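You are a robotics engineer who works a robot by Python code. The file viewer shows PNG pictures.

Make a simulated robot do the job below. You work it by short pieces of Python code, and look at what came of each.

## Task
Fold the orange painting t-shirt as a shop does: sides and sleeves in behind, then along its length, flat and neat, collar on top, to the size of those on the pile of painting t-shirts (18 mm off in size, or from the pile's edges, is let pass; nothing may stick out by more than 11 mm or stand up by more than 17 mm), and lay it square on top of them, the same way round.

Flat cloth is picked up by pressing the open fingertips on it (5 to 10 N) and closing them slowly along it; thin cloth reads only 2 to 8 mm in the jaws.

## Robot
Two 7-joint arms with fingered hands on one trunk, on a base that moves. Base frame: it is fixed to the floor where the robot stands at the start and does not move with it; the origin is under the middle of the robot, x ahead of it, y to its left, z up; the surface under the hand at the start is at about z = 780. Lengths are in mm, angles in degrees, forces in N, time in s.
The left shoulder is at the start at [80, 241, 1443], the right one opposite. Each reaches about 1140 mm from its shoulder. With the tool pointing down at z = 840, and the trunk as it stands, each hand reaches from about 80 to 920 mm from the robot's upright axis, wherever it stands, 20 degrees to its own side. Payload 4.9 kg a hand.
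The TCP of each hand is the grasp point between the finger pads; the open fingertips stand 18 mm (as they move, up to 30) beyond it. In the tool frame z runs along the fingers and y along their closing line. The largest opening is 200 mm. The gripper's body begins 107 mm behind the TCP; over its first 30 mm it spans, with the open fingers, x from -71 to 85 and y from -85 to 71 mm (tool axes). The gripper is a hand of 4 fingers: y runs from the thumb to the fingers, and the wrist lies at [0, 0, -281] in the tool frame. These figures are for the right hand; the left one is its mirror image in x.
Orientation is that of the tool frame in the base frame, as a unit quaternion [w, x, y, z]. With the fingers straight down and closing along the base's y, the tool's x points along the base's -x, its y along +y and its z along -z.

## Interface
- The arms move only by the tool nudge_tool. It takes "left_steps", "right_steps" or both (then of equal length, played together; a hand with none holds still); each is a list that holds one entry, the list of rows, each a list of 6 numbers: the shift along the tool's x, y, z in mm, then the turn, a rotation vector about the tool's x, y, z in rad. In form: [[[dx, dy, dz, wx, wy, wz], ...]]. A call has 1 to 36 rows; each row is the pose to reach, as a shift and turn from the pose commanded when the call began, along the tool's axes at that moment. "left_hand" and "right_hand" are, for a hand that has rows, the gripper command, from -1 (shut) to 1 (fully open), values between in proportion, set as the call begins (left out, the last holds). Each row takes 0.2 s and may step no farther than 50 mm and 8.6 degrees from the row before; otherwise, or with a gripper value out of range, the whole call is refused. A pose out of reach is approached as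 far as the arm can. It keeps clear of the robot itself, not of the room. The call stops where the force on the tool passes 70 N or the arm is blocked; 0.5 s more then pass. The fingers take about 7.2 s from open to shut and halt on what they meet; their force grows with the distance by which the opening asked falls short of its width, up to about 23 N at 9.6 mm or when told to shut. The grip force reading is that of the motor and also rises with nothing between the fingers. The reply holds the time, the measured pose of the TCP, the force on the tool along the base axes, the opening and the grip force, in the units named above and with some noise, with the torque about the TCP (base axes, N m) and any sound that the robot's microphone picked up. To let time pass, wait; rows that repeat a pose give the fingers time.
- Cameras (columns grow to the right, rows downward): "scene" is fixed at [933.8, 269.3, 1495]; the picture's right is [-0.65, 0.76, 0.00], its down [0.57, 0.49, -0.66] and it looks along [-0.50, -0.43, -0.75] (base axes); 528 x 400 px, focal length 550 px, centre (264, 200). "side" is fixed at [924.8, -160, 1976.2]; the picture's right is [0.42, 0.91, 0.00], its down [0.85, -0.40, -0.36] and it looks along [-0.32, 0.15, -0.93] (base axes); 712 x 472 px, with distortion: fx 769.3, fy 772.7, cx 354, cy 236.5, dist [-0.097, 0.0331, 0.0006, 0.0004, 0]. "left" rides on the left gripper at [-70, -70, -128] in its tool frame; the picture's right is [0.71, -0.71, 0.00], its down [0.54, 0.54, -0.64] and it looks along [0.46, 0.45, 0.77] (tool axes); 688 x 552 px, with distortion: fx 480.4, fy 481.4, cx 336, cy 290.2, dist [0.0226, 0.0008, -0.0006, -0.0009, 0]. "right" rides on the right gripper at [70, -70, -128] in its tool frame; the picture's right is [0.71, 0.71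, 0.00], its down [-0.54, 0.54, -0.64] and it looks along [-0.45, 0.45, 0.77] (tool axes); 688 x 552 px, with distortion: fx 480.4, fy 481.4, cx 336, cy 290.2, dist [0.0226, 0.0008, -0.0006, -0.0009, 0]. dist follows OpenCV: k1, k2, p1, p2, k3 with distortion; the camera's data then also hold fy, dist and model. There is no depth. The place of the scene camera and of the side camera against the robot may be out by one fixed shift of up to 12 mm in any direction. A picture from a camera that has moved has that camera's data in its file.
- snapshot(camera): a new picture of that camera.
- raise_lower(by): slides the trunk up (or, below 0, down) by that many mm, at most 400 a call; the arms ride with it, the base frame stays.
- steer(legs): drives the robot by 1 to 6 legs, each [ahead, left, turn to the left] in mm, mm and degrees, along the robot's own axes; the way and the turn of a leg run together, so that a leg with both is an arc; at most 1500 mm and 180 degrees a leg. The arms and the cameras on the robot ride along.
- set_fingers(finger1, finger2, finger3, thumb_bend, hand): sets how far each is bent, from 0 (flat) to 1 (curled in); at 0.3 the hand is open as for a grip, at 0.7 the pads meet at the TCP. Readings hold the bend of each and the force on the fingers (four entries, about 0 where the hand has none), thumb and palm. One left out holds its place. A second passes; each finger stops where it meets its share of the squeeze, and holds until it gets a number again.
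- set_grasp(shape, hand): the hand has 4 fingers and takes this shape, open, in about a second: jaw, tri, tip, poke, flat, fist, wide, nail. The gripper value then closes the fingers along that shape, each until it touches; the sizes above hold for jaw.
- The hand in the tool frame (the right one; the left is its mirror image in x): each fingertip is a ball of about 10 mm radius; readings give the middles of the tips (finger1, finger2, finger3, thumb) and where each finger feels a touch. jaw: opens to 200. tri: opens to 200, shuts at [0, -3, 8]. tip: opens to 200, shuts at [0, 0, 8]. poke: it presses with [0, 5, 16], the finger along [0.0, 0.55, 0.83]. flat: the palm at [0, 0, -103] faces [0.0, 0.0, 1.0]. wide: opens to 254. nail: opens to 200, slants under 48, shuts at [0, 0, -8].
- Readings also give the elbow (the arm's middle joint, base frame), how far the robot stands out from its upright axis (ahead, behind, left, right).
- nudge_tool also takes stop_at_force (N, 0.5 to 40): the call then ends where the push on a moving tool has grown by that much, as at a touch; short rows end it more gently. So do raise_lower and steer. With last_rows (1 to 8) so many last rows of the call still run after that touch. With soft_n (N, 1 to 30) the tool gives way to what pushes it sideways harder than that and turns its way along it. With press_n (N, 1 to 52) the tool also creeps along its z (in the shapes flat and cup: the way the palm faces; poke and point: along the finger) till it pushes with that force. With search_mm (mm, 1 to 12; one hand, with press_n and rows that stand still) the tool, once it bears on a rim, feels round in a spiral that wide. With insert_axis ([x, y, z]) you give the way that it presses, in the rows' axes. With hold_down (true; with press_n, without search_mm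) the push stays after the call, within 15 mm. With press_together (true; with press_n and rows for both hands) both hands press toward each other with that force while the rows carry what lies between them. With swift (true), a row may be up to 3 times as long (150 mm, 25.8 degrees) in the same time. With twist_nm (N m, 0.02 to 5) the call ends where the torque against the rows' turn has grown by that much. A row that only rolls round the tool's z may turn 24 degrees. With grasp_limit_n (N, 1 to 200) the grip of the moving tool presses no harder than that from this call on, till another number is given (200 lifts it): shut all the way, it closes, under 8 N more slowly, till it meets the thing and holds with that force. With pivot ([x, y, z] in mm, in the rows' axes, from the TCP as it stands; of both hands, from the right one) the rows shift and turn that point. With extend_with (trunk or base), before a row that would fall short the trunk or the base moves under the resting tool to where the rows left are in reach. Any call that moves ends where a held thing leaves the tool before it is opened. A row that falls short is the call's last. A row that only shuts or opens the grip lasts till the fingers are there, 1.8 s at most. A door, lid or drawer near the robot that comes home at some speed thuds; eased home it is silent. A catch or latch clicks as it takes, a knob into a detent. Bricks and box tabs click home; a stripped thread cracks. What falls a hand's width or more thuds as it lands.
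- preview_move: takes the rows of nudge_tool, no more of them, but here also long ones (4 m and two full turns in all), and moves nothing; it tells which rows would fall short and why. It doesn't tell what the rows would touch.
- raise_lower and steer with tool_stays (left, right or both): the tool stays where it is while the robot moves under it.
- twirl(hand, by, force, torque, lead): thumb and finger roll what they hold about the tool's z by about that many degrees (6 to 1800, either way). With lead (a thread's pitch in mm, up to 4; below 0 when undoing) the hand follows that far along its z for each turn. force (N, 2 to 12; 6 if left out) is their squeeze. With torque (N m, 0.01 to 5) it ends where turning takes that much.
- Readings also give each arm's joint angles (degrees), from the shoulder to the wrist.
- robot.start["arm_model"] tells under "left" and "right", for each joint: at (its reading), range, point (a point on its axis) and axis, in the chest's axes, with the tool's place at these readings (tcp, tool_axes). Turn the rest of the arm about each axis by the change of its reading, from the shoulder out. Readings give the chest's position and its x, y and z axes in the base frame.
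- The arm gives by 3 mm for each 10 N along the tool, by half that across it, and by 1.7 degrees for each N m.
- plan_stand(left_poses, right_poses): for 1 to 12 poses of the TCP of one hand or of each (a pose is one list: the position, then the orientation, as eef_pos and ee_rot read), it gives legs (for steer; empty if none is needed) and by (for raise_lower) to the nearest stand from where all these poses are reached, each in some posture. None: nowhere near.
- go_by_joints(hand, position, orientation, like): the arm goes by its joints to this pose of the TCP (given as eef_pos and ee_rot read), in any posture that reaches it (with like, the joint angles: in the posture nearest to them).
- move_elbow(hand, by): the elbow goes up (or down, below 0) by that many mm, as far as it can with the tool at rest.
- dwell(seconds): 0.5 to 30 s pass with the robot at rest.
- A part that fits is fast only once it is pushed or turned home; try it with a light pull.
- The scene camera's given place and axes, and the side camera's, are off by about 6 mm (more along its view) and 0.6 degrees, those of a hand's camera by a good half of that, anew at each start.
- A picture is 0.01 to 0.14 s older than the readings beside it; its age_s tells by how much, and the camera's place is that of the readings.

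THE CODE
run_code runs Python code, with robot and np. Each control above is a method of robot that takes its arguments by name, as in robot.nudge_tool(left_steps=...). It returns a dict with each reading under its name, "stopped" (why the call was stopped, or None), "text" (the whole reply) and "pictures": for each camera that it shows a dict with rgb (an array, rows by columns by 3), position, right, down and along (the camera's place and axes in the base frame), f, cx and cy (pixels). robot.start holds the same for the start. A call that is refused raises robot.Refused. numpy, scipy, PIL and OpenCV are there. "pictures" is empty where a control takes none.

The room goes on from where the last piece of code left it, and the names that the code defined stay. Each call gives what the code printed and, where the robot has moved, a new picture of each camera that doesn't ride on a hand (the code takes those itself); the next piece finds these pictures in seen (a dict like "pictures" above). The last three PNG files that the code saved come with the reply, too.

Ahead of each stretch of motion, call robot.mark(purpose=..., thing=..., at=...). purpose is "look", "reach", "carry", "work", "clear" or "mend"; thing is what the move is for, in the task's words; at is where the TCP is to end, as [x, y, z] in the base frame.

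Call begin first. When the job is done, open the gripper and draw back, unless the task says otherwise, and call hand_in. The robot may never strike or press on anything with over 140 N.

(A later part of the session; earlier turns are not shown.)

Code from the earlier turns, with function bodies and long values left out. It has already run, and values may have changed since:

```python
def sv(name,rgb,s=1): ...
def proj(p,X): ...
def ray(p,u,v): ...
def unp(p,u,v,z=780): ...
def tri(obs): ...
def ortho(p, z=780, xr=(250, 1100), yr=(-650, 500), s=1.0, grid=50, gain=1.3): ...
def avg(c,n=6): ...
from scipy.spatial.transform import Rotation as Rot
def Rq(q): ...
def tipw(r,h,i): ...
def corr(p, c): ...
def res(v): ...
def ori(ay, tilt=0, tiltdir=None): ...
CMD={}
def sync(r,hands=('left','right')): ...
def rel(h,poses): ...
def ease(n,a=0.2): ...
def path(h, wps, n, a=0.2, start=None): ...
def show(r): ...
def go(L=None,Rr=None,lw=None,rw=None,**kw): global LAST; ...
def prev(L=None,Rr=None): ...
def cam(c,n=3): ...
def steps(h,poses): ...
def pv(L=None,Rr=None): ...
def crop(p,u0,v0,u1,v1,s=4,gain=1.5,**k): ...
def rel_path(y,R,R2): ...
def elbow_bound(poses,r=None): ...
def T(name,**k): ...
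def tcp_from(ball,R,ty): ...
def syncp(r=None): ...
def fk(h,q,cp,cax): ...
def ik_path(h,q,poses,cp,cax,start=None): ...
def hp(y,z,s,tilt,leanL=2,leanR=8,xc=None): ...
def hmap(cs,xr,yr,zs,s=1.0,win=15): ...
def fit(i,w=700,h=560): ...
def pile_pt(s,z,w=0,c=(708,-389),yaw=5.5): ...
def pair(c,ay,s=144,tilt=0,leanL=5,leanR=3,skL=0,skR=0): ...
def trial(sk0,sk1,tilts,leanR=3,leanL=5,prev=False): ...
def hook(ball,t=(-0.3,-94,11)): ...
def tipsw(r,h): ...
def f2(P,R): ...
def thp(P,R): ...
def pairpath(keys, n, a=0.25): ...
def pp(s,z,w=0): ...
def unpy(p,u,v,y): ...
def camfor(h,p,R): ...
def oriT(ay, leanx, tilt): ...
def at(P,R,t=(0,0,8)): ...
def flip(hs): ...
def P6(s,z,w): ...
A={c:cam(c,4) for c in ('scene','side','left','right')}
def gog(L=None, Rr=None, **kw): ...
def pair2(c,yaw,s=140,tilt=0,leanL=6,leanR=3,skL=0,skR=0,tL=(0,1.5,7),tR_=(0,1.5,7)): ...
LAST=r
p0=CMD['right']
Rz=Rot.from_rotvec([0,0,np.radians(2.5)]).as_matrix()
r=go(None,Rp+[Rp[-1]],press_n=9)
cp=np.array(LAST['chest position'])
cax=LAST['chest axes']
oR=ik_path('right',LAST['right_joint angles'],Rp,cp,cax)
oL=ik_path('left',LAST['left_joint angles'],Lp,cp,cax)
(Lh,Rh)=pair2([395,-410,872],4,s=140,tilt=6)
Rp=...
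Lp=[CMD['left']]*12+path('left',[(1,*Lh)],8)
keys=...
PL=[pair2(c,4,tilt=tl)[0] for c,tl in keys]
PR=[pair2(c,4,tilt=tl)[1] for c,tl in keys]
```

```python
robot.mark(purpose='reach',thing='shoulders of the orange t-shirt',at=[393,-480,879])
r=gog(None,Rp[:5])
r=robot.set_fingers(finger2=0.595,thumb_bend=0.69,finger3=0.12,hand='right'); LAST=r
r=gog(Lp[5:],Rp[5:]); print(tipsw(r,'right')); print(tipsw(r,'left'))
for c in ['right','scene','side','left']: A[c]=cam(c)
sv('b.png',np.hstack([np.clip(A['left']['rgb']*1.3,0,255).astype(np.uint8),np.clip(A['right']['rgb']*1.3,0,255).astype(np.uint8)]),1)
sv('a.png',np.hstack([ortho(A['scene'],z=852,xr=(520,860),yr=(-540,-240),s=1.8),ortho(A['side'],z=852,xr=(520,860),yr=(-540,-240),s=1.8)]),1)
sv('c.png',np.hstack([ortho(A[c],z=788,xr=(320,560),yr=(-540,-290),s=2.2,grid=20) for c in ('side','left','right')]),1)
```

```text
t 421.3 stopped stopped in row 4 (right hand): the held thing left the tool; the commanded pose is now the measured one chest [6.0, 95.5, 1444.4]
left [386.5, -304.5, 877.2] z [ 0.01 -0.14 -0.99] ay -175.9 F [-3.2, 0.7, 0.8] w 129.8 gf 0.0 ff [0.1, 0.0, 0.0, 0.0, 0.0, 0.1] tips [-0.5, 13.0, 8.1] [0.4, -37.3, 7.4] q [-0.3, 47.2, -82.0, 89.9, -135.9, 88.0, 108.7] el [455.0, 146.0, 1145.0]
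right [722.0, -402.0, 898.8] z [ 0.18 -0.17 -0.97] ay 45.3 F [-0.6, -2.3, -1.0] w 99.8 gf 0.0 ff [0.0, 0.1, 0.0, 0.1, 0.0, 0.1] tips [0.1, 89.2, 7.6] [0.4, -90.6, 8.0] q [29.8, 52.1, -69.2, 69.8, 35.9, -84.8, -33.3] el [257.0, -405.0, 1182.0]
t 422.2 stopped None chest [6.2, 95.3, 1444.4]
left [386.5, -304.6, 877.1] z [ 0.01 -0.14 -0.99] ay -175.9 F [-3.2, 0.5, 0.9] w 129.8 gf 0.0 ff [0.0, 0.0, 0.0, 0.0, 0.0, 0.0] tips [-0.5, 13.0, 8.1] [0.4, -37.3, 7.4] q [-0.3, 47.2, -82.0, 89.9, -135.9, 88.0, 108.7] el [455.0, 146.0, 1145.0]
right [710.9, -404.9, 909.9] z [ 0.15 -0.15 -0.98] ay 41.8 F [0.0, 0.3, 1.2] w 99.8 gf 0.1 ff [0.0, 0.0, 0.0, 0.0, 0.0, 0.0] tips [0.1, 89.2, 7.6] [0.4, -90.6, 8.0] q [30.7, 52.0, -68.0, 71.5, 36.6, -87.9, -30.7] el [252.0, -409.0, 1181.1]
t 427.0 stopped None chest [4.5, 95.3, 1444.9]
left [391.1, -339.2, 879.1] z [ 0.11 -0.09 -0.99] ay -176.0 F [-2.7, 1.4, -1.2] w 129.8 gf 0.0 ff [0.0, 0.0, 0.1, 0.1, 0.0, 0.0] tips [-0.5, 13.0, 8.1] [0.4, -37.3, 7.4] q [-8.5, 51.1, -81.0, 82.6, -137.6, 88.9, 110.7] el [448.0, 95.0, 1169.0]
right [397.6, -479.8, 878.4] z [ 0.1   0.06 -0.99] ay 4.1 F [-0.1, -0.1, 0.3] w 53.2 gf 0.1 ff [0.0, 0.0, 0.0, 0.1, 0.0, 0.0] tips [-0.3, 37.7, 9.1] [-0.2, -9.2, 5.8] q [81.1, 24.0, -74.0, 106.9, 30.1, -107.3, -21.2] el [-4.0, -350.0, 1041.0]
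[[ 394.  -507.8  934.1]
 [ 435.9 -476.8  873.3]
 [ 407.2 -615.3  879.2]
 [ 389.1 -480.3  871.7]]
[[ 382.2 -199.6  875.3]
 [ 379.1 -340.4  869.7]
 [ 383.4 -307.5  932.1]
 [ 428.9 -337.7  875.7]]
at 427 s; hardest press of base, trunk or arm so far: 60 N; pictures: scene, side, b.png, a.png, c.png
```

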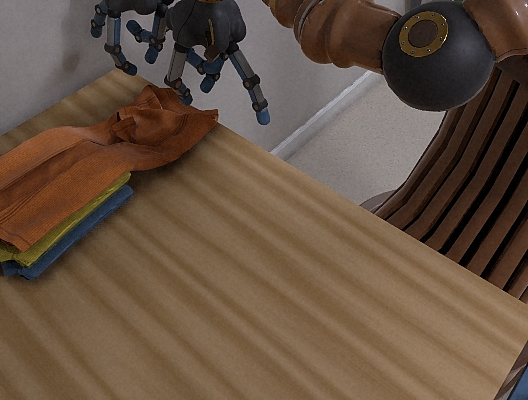

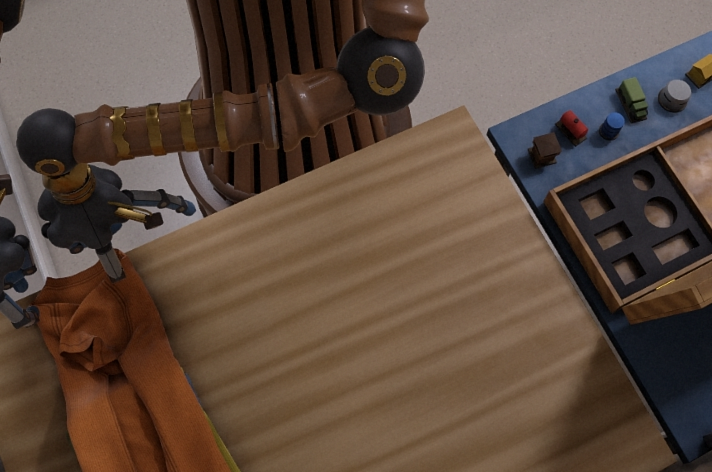

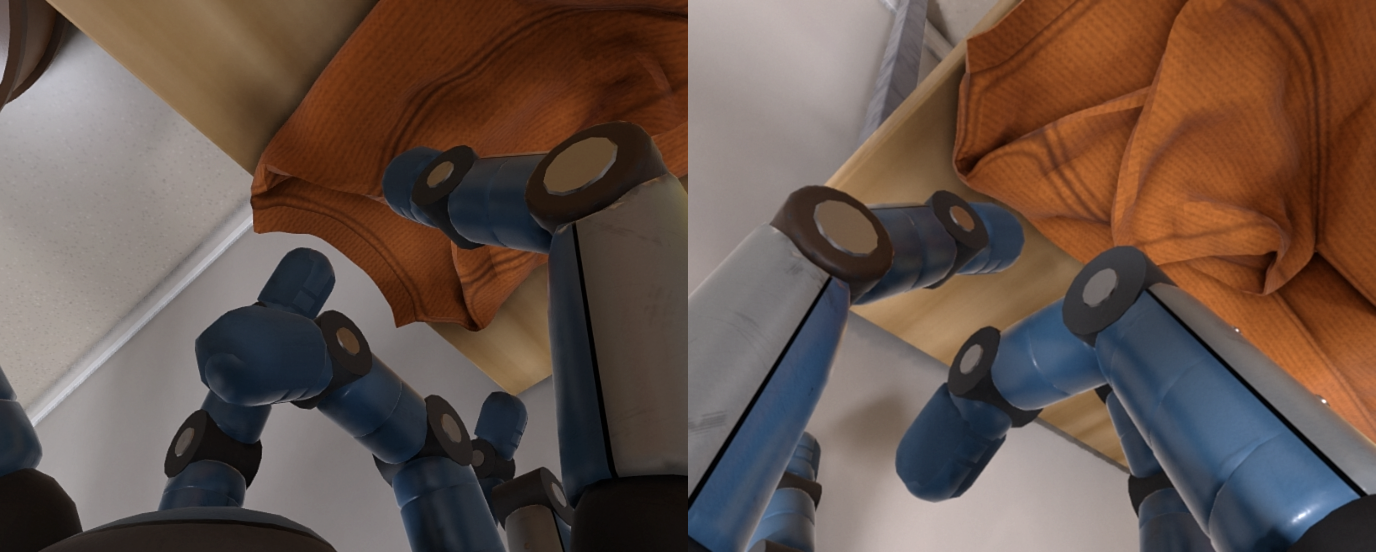

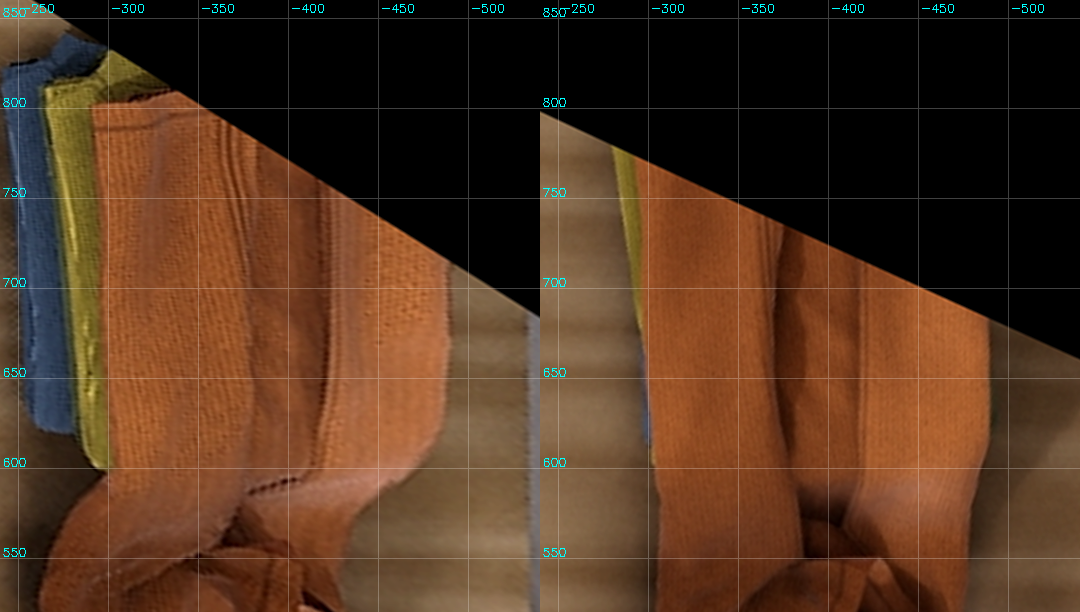

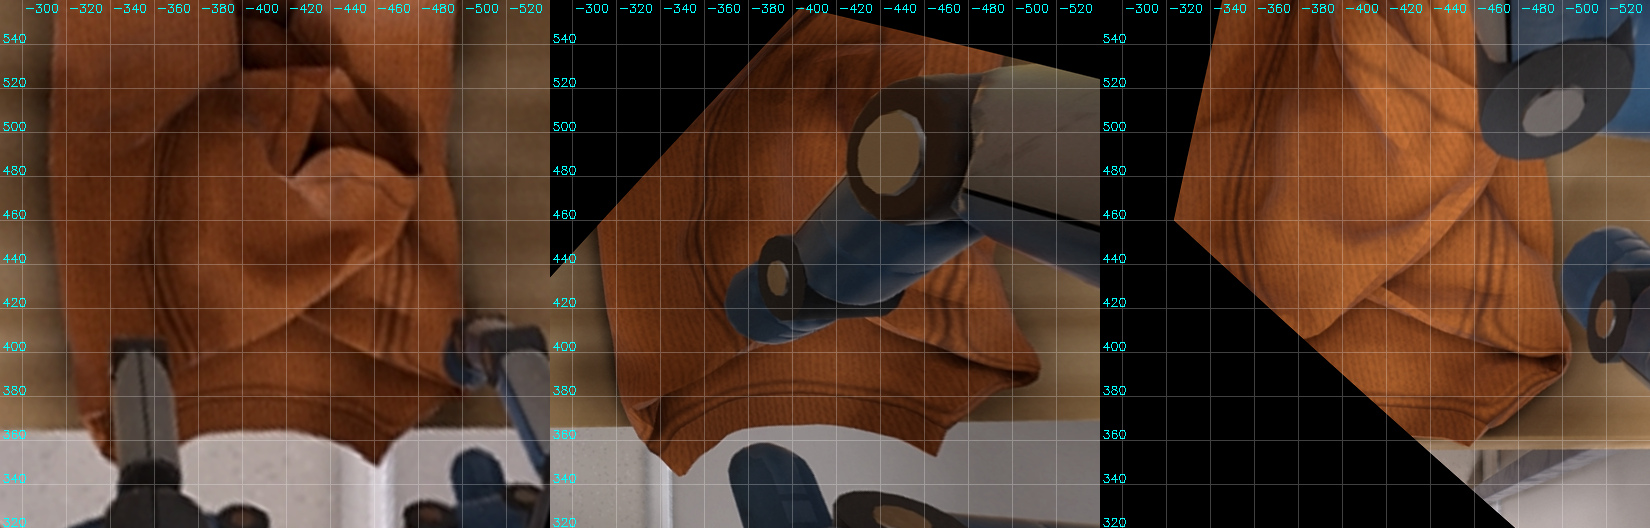

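```python
def tiltx(R,t,yaw=0):
    a=np.radians(yaw); l=np.array([-np.sin(a),np.cos(a),0]); return Rot.from_rotvec(-np.radians(t)*l).as_matrix()@R
r=robot.set_fingers(finger2=0.555,hand='right'); LAST=r
RL1=tiltx(ori(181,6,-89),1.5); RR1=tiltx(ori(2,3,92),7)
tLo=(0,13,8.1); tRo=(0,-9,5.8)
Lp=path('left',[(0.65,*at([367,-344,812],RL1,tLo)),(1,*at([367,-344,794],RL1,tLo))],9,a=0.3)
Rp=path('right',[(0.65,*at([366,-483,810],RR1,tRo)),(1,*at([367,-483,791.5],RR1,tRo))],9,a=0.3)
print(pv(Lp,Rp))
r=gog(Lp+[Lp[-1]]*2,Rp+[Rp[-1]]*2); print(tipsw(r,'right')); print(tipsw(r,'left'))
for c in ['right','left','scene']: A[c]=cam(c)
sv('b.png',np.hstack([np.clip(A['left']['rgb']*1.4,0,255).astype(np.uint8),np.clip(A['right']['rgb']*1.4,0,255).astype(np.uint8)]),1.2)
```

```text
every row is in reach
t 430.1 stopped None chest [3.9, 95.4, 1444.2]
left [380.1, -343.2, 803.2] z [ 0.03 -0.11 -0.99] ay -178.8 F [-0.5, 0.9, 0.3] w 129.8 gf 0.1 ff [0.0, 0.1, 0.0, 0.0, 0.0, 0.0] tips [-0.5, 13.0, 8.1] [0.4, -37.3, 7.4] q [-10.2, 47.6, -81.4, 73.6, -136.1, 79.5, 103.9] el [426.0, 96.0, 1147.0]
right [375.0, -482.5, 798.6] z [ 0.12  0.05 -0.99] ay 2.0 F [0.3, -0.2, 1.9] w 53.2 gf 0.1 ff [0.0, 0.0, 0.0, 0.0, 0.0, 0.0] tips [-1.2, 48.2, 8.4] [-0.2, -9.2, 5.8] q [92.7, 16.8, -81.4, 102.1, 23.0, -98.8, -28.4] el [-21.0, -294.0, 1018.0]
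[[ 369.1 -510.2  854.3]
 [ 423.9 -481.6  796.2]
 [ 379.5 -618.3  800. ]
 [ 366.6 -482.7  791.7]]
[[ 377.7 -203.3  798.4]
 [ 367.3 -343.8  794.7]
 [ 378.  -310.7  856.2]
 [ 417.6 -343.6  797. ]]
at 430 s; hardest press of base, trunk or arm so far: 60 N; pictures: scene, side, b.png
```

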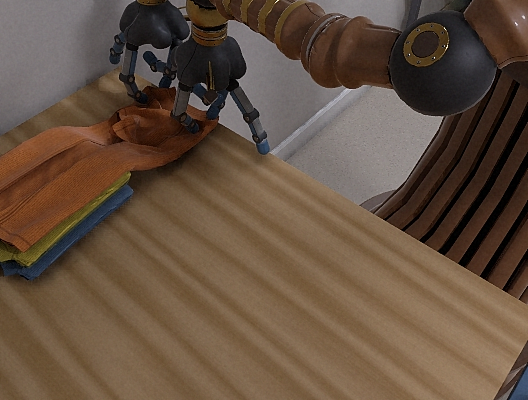

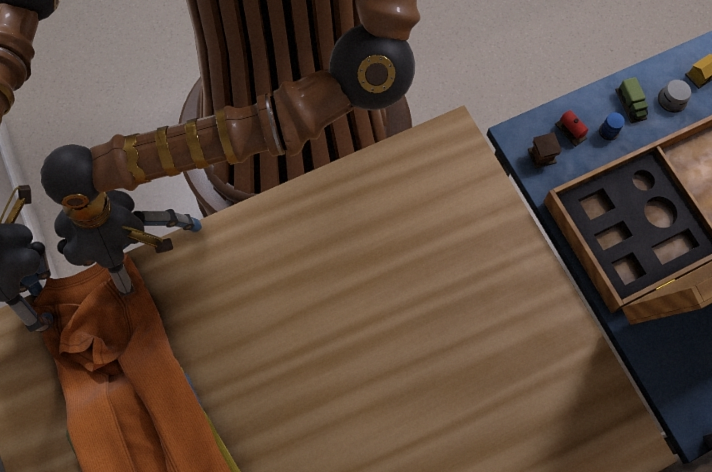

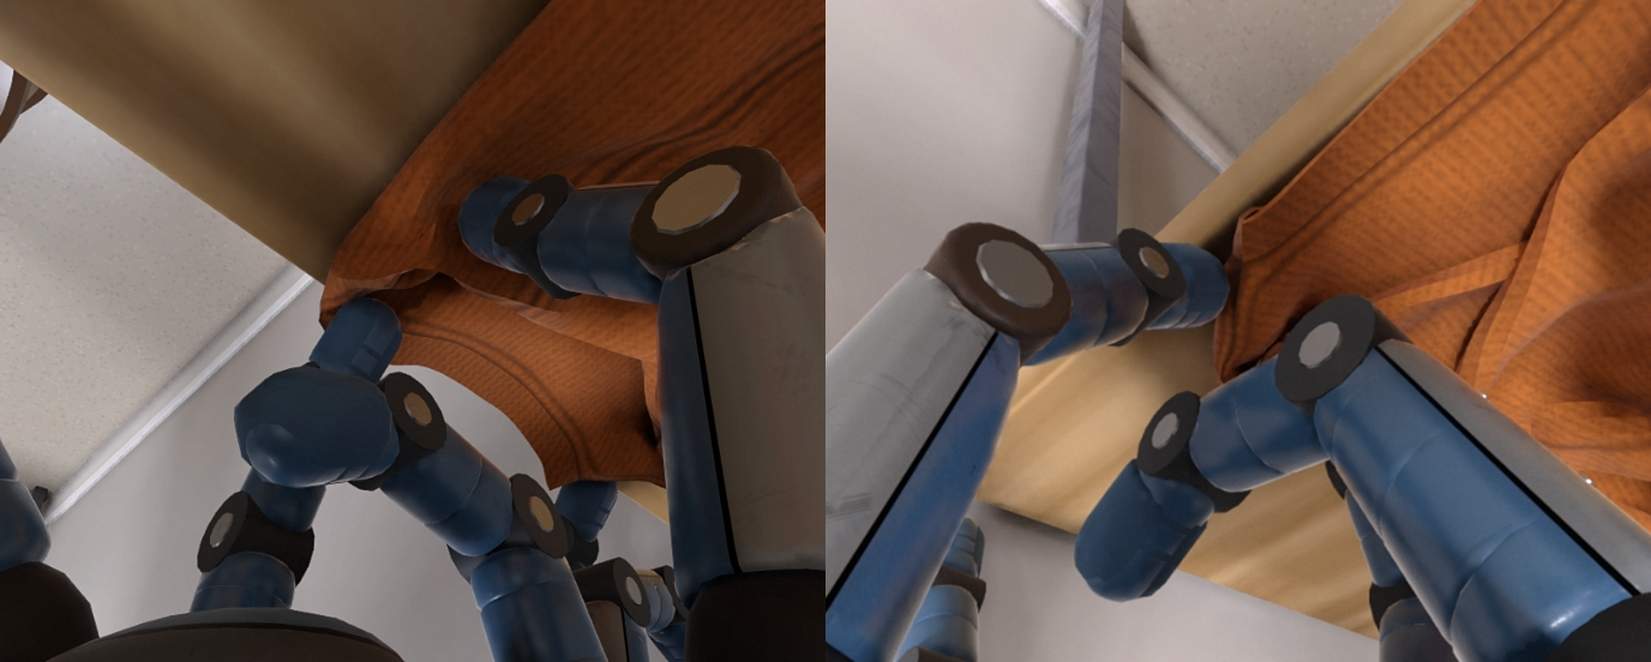

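```python
RL1=tiltx(ori(181,6,-89),-0.3); RR1=tiltx(ori(2,3,92),6)
pl=at([367,-344,794],RL1,tLo); pr=at([367,-483,791.3],RR1,tRo)
r=go([pl]*6,[pr]*6,press_n=6); print(tipsw(r,'right')); print(tipsw(r,'left'))
r=robot.set_fingers(thumb_bend=0.73,hand='left'); LAST=r
r=robot.set_fingers(finger2=0.73,hand='right'); LAST=r; show(r)
r=robot.set_fingers(thumb_bend=0.73,finger2=0.725,hand='left'); LAST=r
r=robot.set_fingers(finger2=0.73,thumb_bend=0.72,hand='right'); LAST=r; show(r)
print(tipsw(r,'right')); print(tipsw(r,'left'))
for c in ['right','left','scene']: A[c]=cam(c)
sv('b.png',np.hstack([np.clip(A['left']['rgb']*1.4,0,255).astype(np.uint8),np.clip(A['right']['rgb']*1.4,0,255).astype(np.uint8)]),1.2)
```

```text
t 431.8 stopped None chest [3.5, 96.1, 1444.3]
left [381.4, -343.3, 801.7] z [ 0.01 -0.1  -0.99] ay -178.7 F [-1.4, -0.5, 6.3] w 129.5 gf 0.0 ff [0.0, 0.0, 0.1, 0.0, 0.0, 0.0] tips [0.1, 11.7, 8.1] [0.1, -36.7, 8.1] q [-10.3, 47.6, -80.7, 72.5, -134.6, 79.1, 102.7] el [426.0, 95.0, 1148.0]
right [375.5, -483.0, 796.4] z [ 0.11  0.05 -0.99] ay 2.0 F [-0.5, 1.3, 6.0] w 52.1 gf 1.0 ff [0.0, 0.1, 0.1, 0.1, 1.7, 0.0] tips [-1.2, 48.2, 8.4] [0.6, -9.3, 5.5] q [90.8, 17.7, -80.5, 101.0, 23.5, -99.0, -27.5] el [-19.0, -301.0, 1020.0]
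[[ 370.5 -510.8  852.2]
 [ 424.3 -482.1  793.3]
 [ 379.9 -618.8  797.5]
 [ 366.8 -482.4  790. ]]
[[ 378.7 -203.4  797.3]
 [ 369.7 -344.5  793.6]
 [ 380.6 -311.   854.8]
 [ 418.1 -343.4  793.8]]
t 434.5 stopped None chest [3.6, 96.6, 1444.4]
left [381.0, -343.0, 801.4] z [-0.   -0.1  -0.99] ay -178.7 F [0.3, 0.0, 3.4] w 124.9 gf 0.0 ff [0.0, 0.1, 0.0, 0.0, 0.0, 0.0] tips [0.4, 13.2, 8.7] [-0.1, -7.2, 6.1] q [-10.3, 47.6, -80.5, 72.2, -134.2, 78.9, 102.3] el [426.0, 95.0, 1148.0]
right [377.3, -482.7, 800.1] z [ 0.12  0.05 -0.99] ay 2.0 F [3.1, 0.5, 12.4] w 53.5 gf 0.0 ff [0.1, 0.1, 0.0, 0.0, 0.1, 0.0] tips [0.6, 36.5, 12.1] [0.1, -9.0, 5.9] q [91.3, 17.4, -80.6, 101.6, 23.6, -98.9, -27.8] el [-20.0, -300.0, 1020.0]
t 436.9 stopped None chest [3.5, 96.5, 1444.3]
left [380.5, -343.2, 801.4] z [-0.   -0.1  -0.99] ay -178.7 F [-0.8, 0.0, 3.4] w 124.9 gf 0.0 ff [0.0, 0.1, 0.0, 0.1, 0.0, 0.0] tips [-0.1, 12.8, 9.0] [-0.1, -7.2, 6.1] q [-10.3, 47.6, -80.5, 72.2, -134.1, 78.9, 102.3] el [426.0, 95.0, 1148.0]
right [376.5, -482.6, 799.7] z [ 0.11  0.05 -0.99] ay 2.0 F [4.2, -0.1, 11.7] w 53.9 gf 0.1 ff [0.0, 0.0, 0.0, 0.0, 0.0, 0.0] tips [0.8, 13.1, 8.2] [0.1, -8.5, 6.3] q [90.8, 17.7, -80.4, 101.4, 23.7, -99.2, -27.5] el [-19.0, -302.0, 1021.0]
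[[ 371.4 -510.4  855.4]
 [ 390.4 -480.9  793.1]
 [ 381.1 -618.4  800.8]
 [ 368.8 -482.5  792.5]]
[[ 377.8 -203.3  797.1]
 [ 367.7 -344.3  792.5]
 [ 380.2 -310.8  854.5]
 [ 387.7 -343.6  795.3]]
at 437 s; hardest press of base, trunk or arm so far: 60 N; pictures: scene, side, b.png
```

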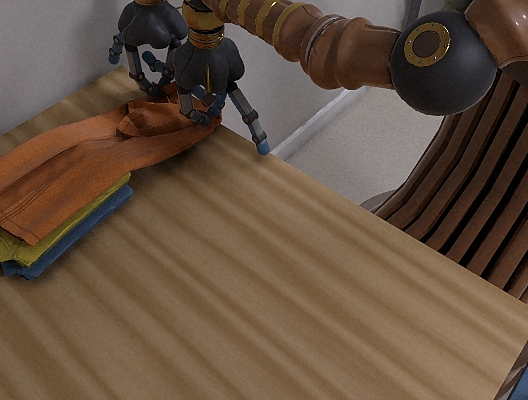

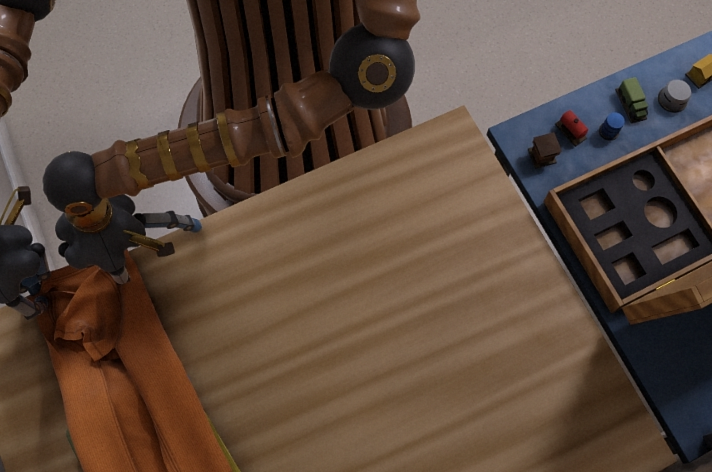

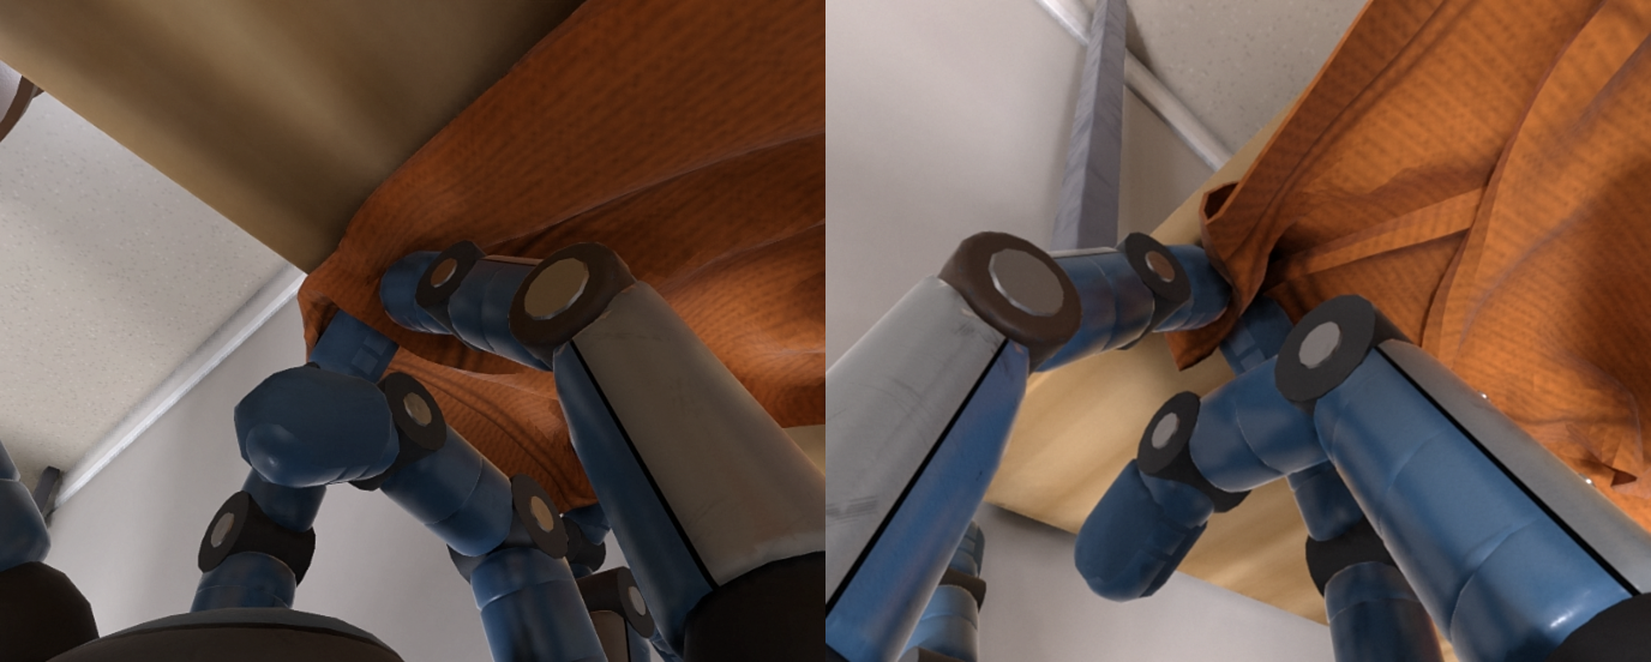

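```python
A['side']=cam('side')
sv('a.png',np.hstack([ortho(A['scene'],z=848,xr=(520,860),yr=(-540,-240),s=2.2,grid=20),ortho(A['side'],z=848,xr=(520,860),yr=(-540,-240),s=2.2,grid=20)]),1)
sv('c.png',crop(A['scene'],0,60,260,290,3.8,1.4),1)
```

```text
at 437 s; hardest press of base, trunk or arm so far: 60 N; pictures: a.png, c.png
```

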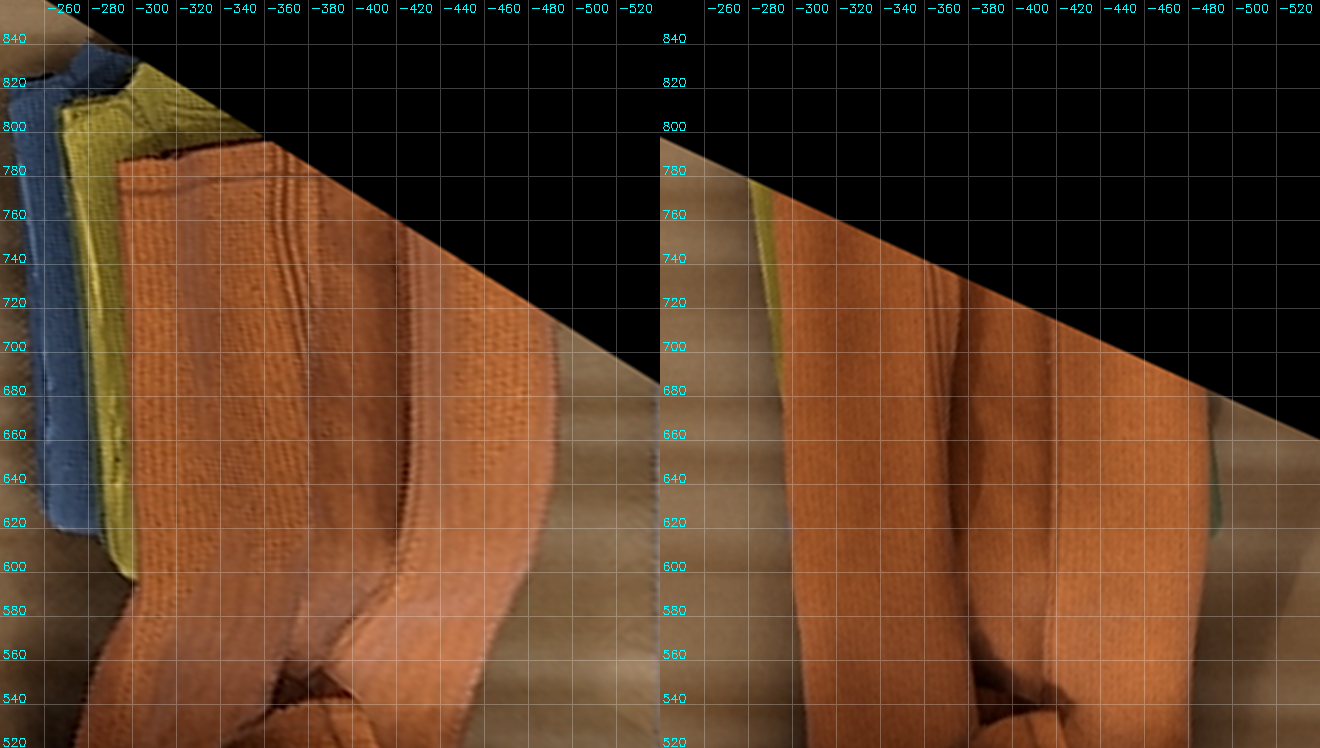

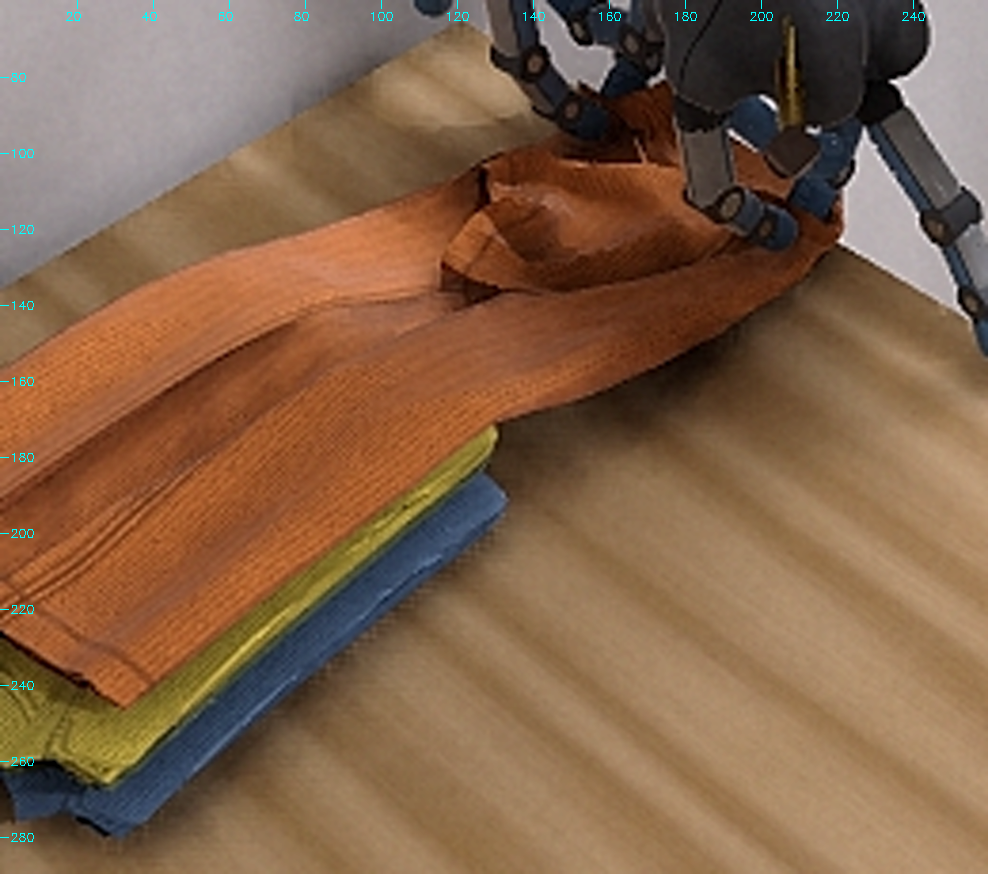

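```python
robot.mark(purpose='work',thing='collar half of the orange t-shirt',at=[752,-387,882])
sync(r)
tLc=(0,3,7.5); tRc=(0,2,7.2)
def pr3(c,yaw,tilt,s=139,leanL=6,leanR=3): return pair2(c,yaw,s=s,tilt=tilt,leanL=leanL,leanR=leanR,tL=tLc,tR_=tRc)
def ppath(keys,n,a=0.25):
    # keys: [(s,c,yaw,tilt,spacing)] from the present pose
    L=path('left',[(k[0],*pr3(k[1],k[2],k[3],k[4])[0]) for k in keys],n,a)
    R=path('right',[(k[0],*pr3(k[1],k[2],k[3],k[4])[1]) for k in keys],n,a)
    return L,R
Lp,Rp=ppath([(1,[398,-412,832],1,5,139)],7,0.3)
print(pv(Lp,Rp))
r=go(Lp,Rp)
r=robot.set_fingers(thumb_bend=0.735,finger2=0.73,hand='left'); LAST=r
r=robot.set_fingers(finger2=0.735,thumb_bend=0.73,hand='right'); LAST=r; show(r)
for c in ['right','left','scene']: A[c]=cam(c)
sv('b.png',np.hstack([np.clip(A['left']['rgb']*1.4,0,255).astype(np.uint8),np.clip(A['right']['rgb']*1.4,0,255).astype(np.uint8)]),1.2)
sv('c.png',crop(A['scene'],0,40,280,290,3.5,1.4),1)
```

```text
every row is in reach
t 438.7 stopped None chest [4.4, 95.1, 1444.2]
left [398.5, -341.4, 837.2] z [ 0.09 -0.11 -0.99] ay -179.2 F [-1.0, 0.5, -2.7] w 124.9 gf 0.0 ff [0.0, 0.1, 0.1, 0.0, 0.0, 0.0] tips [-0.1, 12.8, 9.0] [-0.1, -7.2, 6.1] q [-8.5, 49.7, -82.1, 77.7, -137.4, 83.2, 105.2] el [441.0, 99.0, 1159.0]
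right [396.4, -482.0, 833.9] z [ 0.08  0.05 -1.  ] ay 1.1 F [-0.3, -0.8, -1.0] w 53.9 gf 0.1 ff [0.0, 0.0, 0.0, 0.0, 0.1, 0.0] tips [1.5, 11.7, 8.0] [0.1, -8.5, 6.3] q [81.7, 21.9, -75.4, 102.4, 26.3, -103.5, -20.7] el [-3.0, -334.0, 1033.0]
t 440.6 stopped None chest [4.3, 95.1, 1444.2]
left [398.3, -341.6, 837.1] z [ 0.09 -0.11 -0.99] ay -179.2 F [-1.0, 0.4, -2.5] w 124.9 gf 0.2 ff [0.0, 0.0, 0.0, 0.0, 0.0, 0.0] tips [-0.1, 12.8, 9.0] [-0.1, -7.2, 6.1] q [-8.6, 49.7, -82.1, 77.7, -137.4, 83.2, 105.2] el [441.0, 98.0, 1160.0]
right [396.2, -482.0, 833.7] z [ 0.08  0.05 -1.  ] ay 1.1 F [-0.3, -0.8, -0.9] w 53.9 gf 0.2 ff [0.1, 0.0, 0.0, 0.1, 0.1, 0.1] tips [0.7, 12.8, 7.4] [0.1, -8.5, 6.3] q [81.8, 21.8, -75.4, 102.4, 26.3, -103.4, -20.8] el [-3.0, -334.0, 1033.0]
at 441 s; hardest press of base, trunk or arm so far: 60 N; pictures: scene, side, b.png, c.png
```

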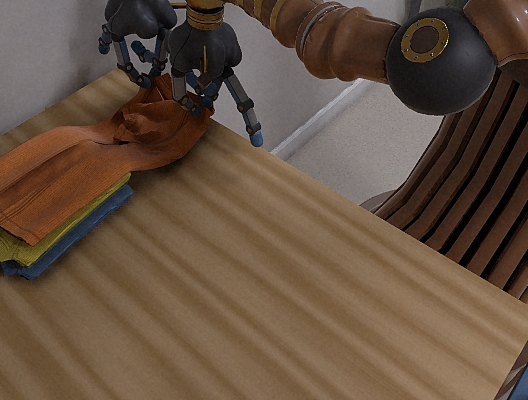

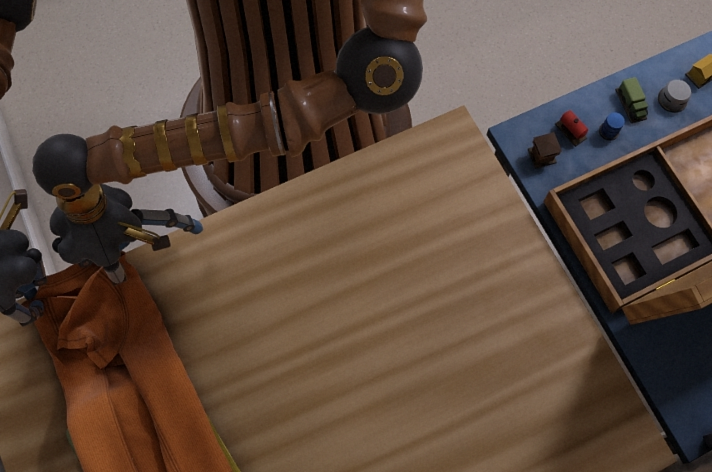

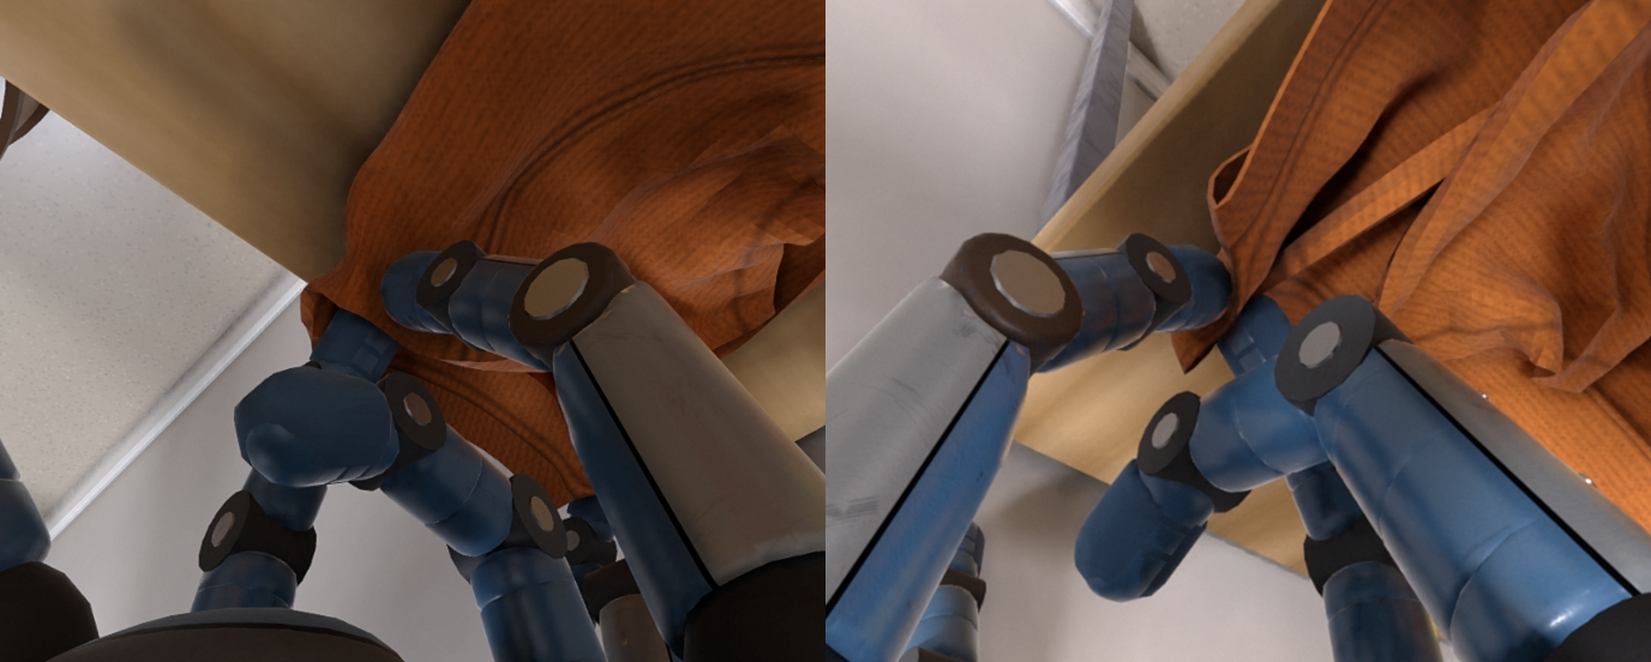

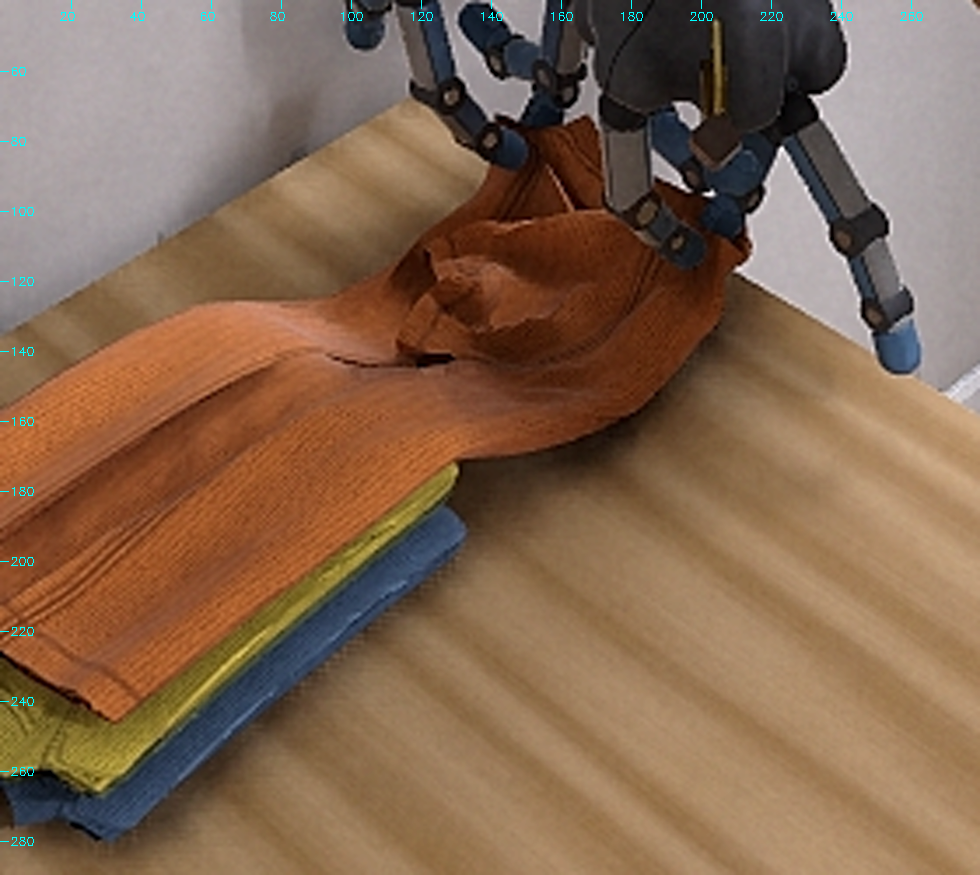

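```python
Lp,Rp=ppath([(0.5,[445,-410,868],2,8,139),(1,[510,-407,895],3,11,139)],9,0.25)
r=go(Lp,Rp)
for c in ['right','left','scene']: A[c]=cam(c)
sv('b.png',np.hstack([np.clip(A['left']['rgb']*1.4,0,255).astype(np.uint8),np.clip(A['right']['rgb']*1.4,0,255).astype(np.uint8)]),1.2)
sv('c.png',crop(A['scene'],0,40,280,290,3.5,1.4),1)
```

```text
t 442.8 stopped None chest [5.4, 94.8, 1444.4]
left [507.5, -337.8, 901.2] z [ 0.2  -0.1  -0.98] ay -177.4 F [-4.0, -0.3, -1.0] w 124.9 gf 0.0 ff [0.0, 0.0, 0.0, 0.0, 0.0, 0.0] tips [-0.1, 12.8, 9.0] [0.0, -7.7, 6.0] q [-4.4, 55.9, -81.1, 77.7, -137.4, 86.4, 101.8] el [482.0, 107.0, 1199.0]
right [510.2, -476.9, 896.4] z [ 0.18  0.06 -0.98] ay 2.8 F [-2.2, -2.3, -0.4] w 53.9 gf 0.1 ff [0.0, 0.0, 0.0, 0.0, 0.1, 0.1] tips [0.7, 12.8, 7.4] [0.2, -8.0, 7.2] q [62.3, 32.2, -65.1, 97.0, 35.9, -99.4, -12.0] el [65.0, -399.0, 1075.0]
at 443 s; hardest press of base, trunk or arm so far: 60 N; pictures: scene, side, b.png, c.png
```

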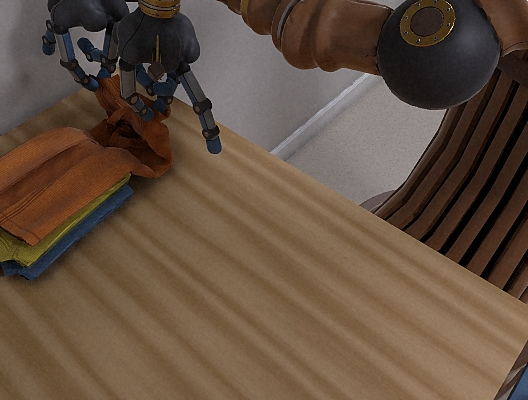

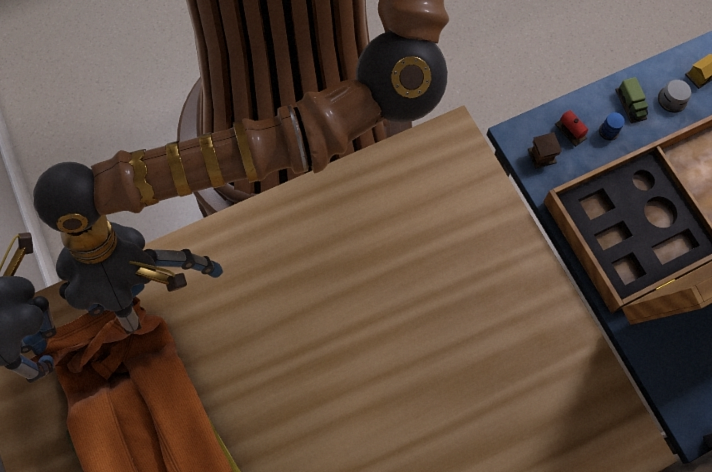

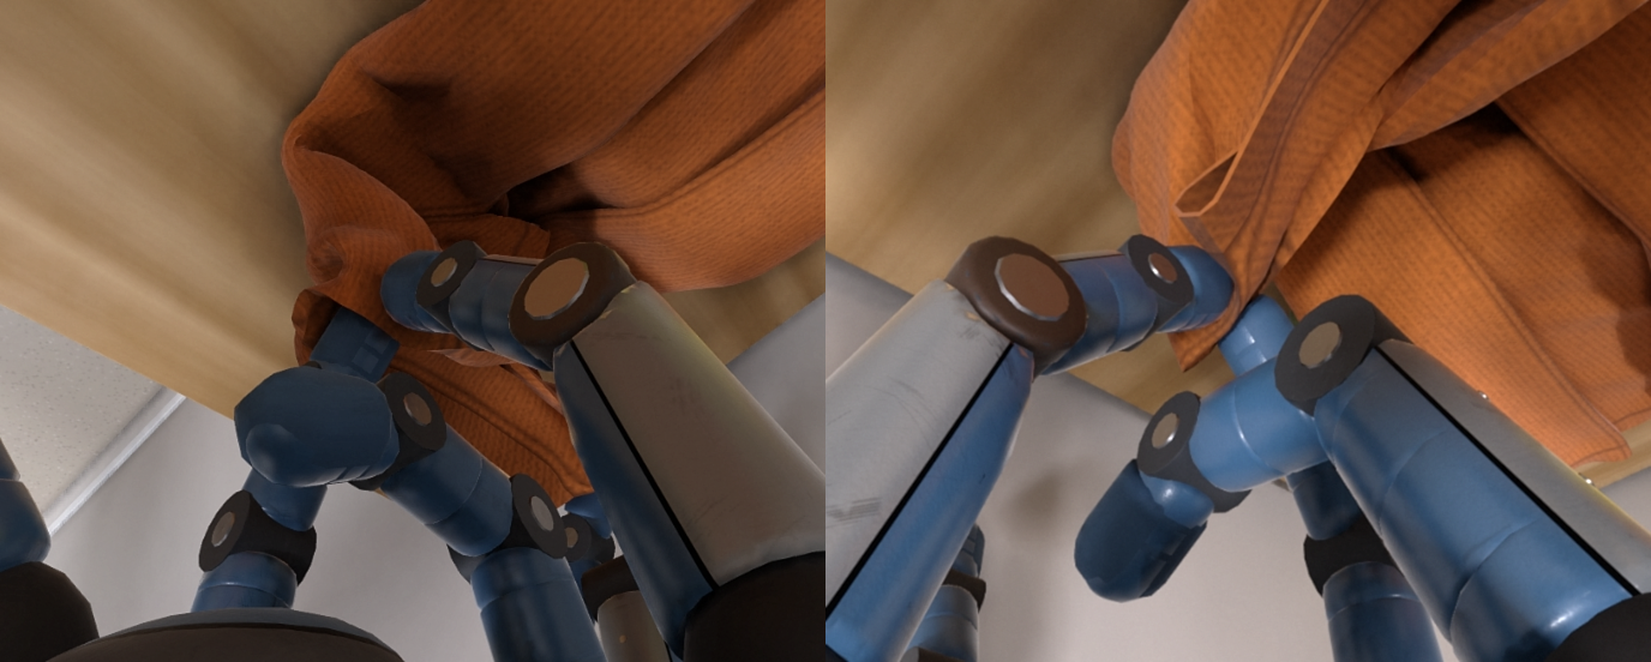

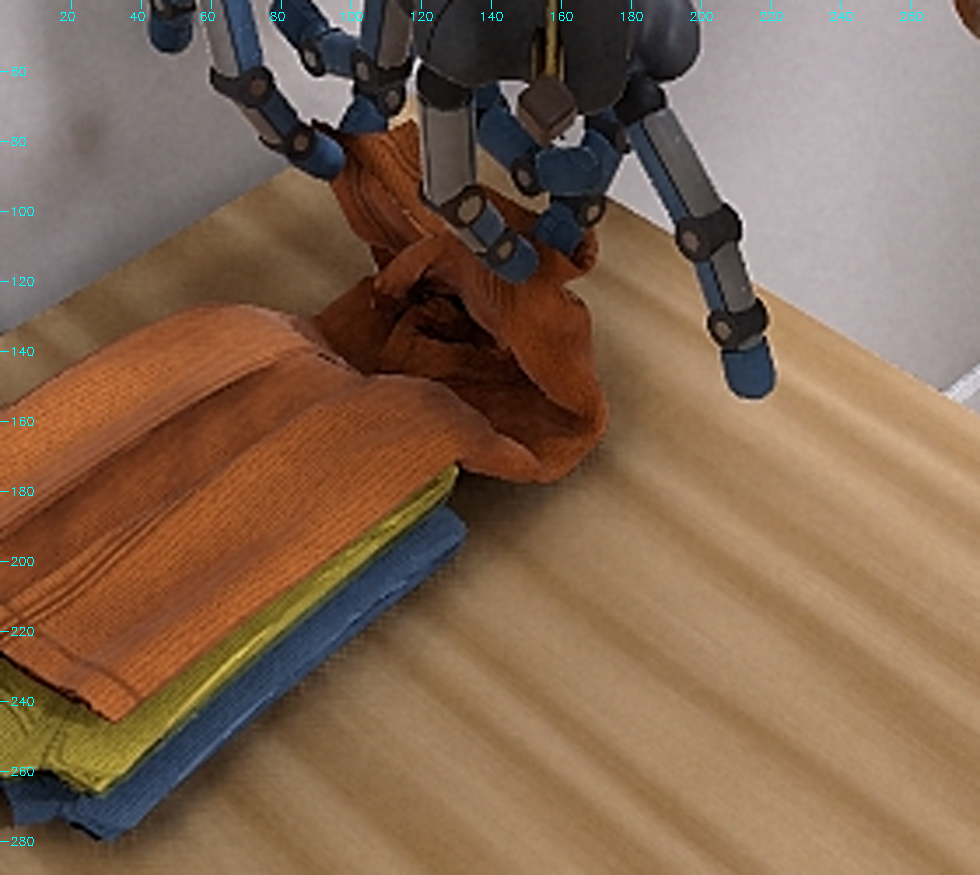

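```python
Lp,Rp=ppath([(0.5,[575,-404,910],3.5,14,139),(1,[645,-398,914],4,16,139)],9,0.25)
r=go(Lp,Rp)
for c in ['right','left','scene','side']: A[c]=cam(c)
sv('b.png',np.hstack([np.clip(A['left']['rgb']*1.4,0,255).astype(np.uint8),np.clip(A['right']['rgb']*1.4,0,255).astype(np.uint8)]),1.2)
sv('c.png',crop(A['scene'],0,60,240,290,4,1.5),1)
```

```text
t 445.6 stopped None chest [6.4, 94.7, 1444.9]
left [639.9, -329.2, 920.3] z [ 0.28 -0.09 -0.95] ay -176.1 F [-2.5, -0.2, -0.3] w 124.9 gf 0.1 ff [0.0, 0.1, 0.0, 0.1, 0.1, 0.0] tips [-0.1, 12.8, 9.0] [0.0, -7.7, 6.0] q [-2.7, 60.9, -80.2, 67.2, -137.2, 81.5, 92.9] el [506.0, 109.0, 1234.0]
right [646.1, -467.9, 913.8] z [ 0.26  0.07 -0.96] ay 4.0 F [-0.8, -0.9, 0.3] w 53.9 gf 0.1 ff [0.0, 0.0, 0.1, 0.0, 0.1, 0.0] tips [0.7, 12.8, 7.4] [-0.3, -6.7, 6.7] q [44.4, 42.1, -58.1, 80.5, 41.0, -88.0, -9.0] el [162.0, -423.0, 1128.0]
at 446 s; hardest press of base, trunk or arm so far: 60 N; pictures: scene, side, b.png, c.png
```

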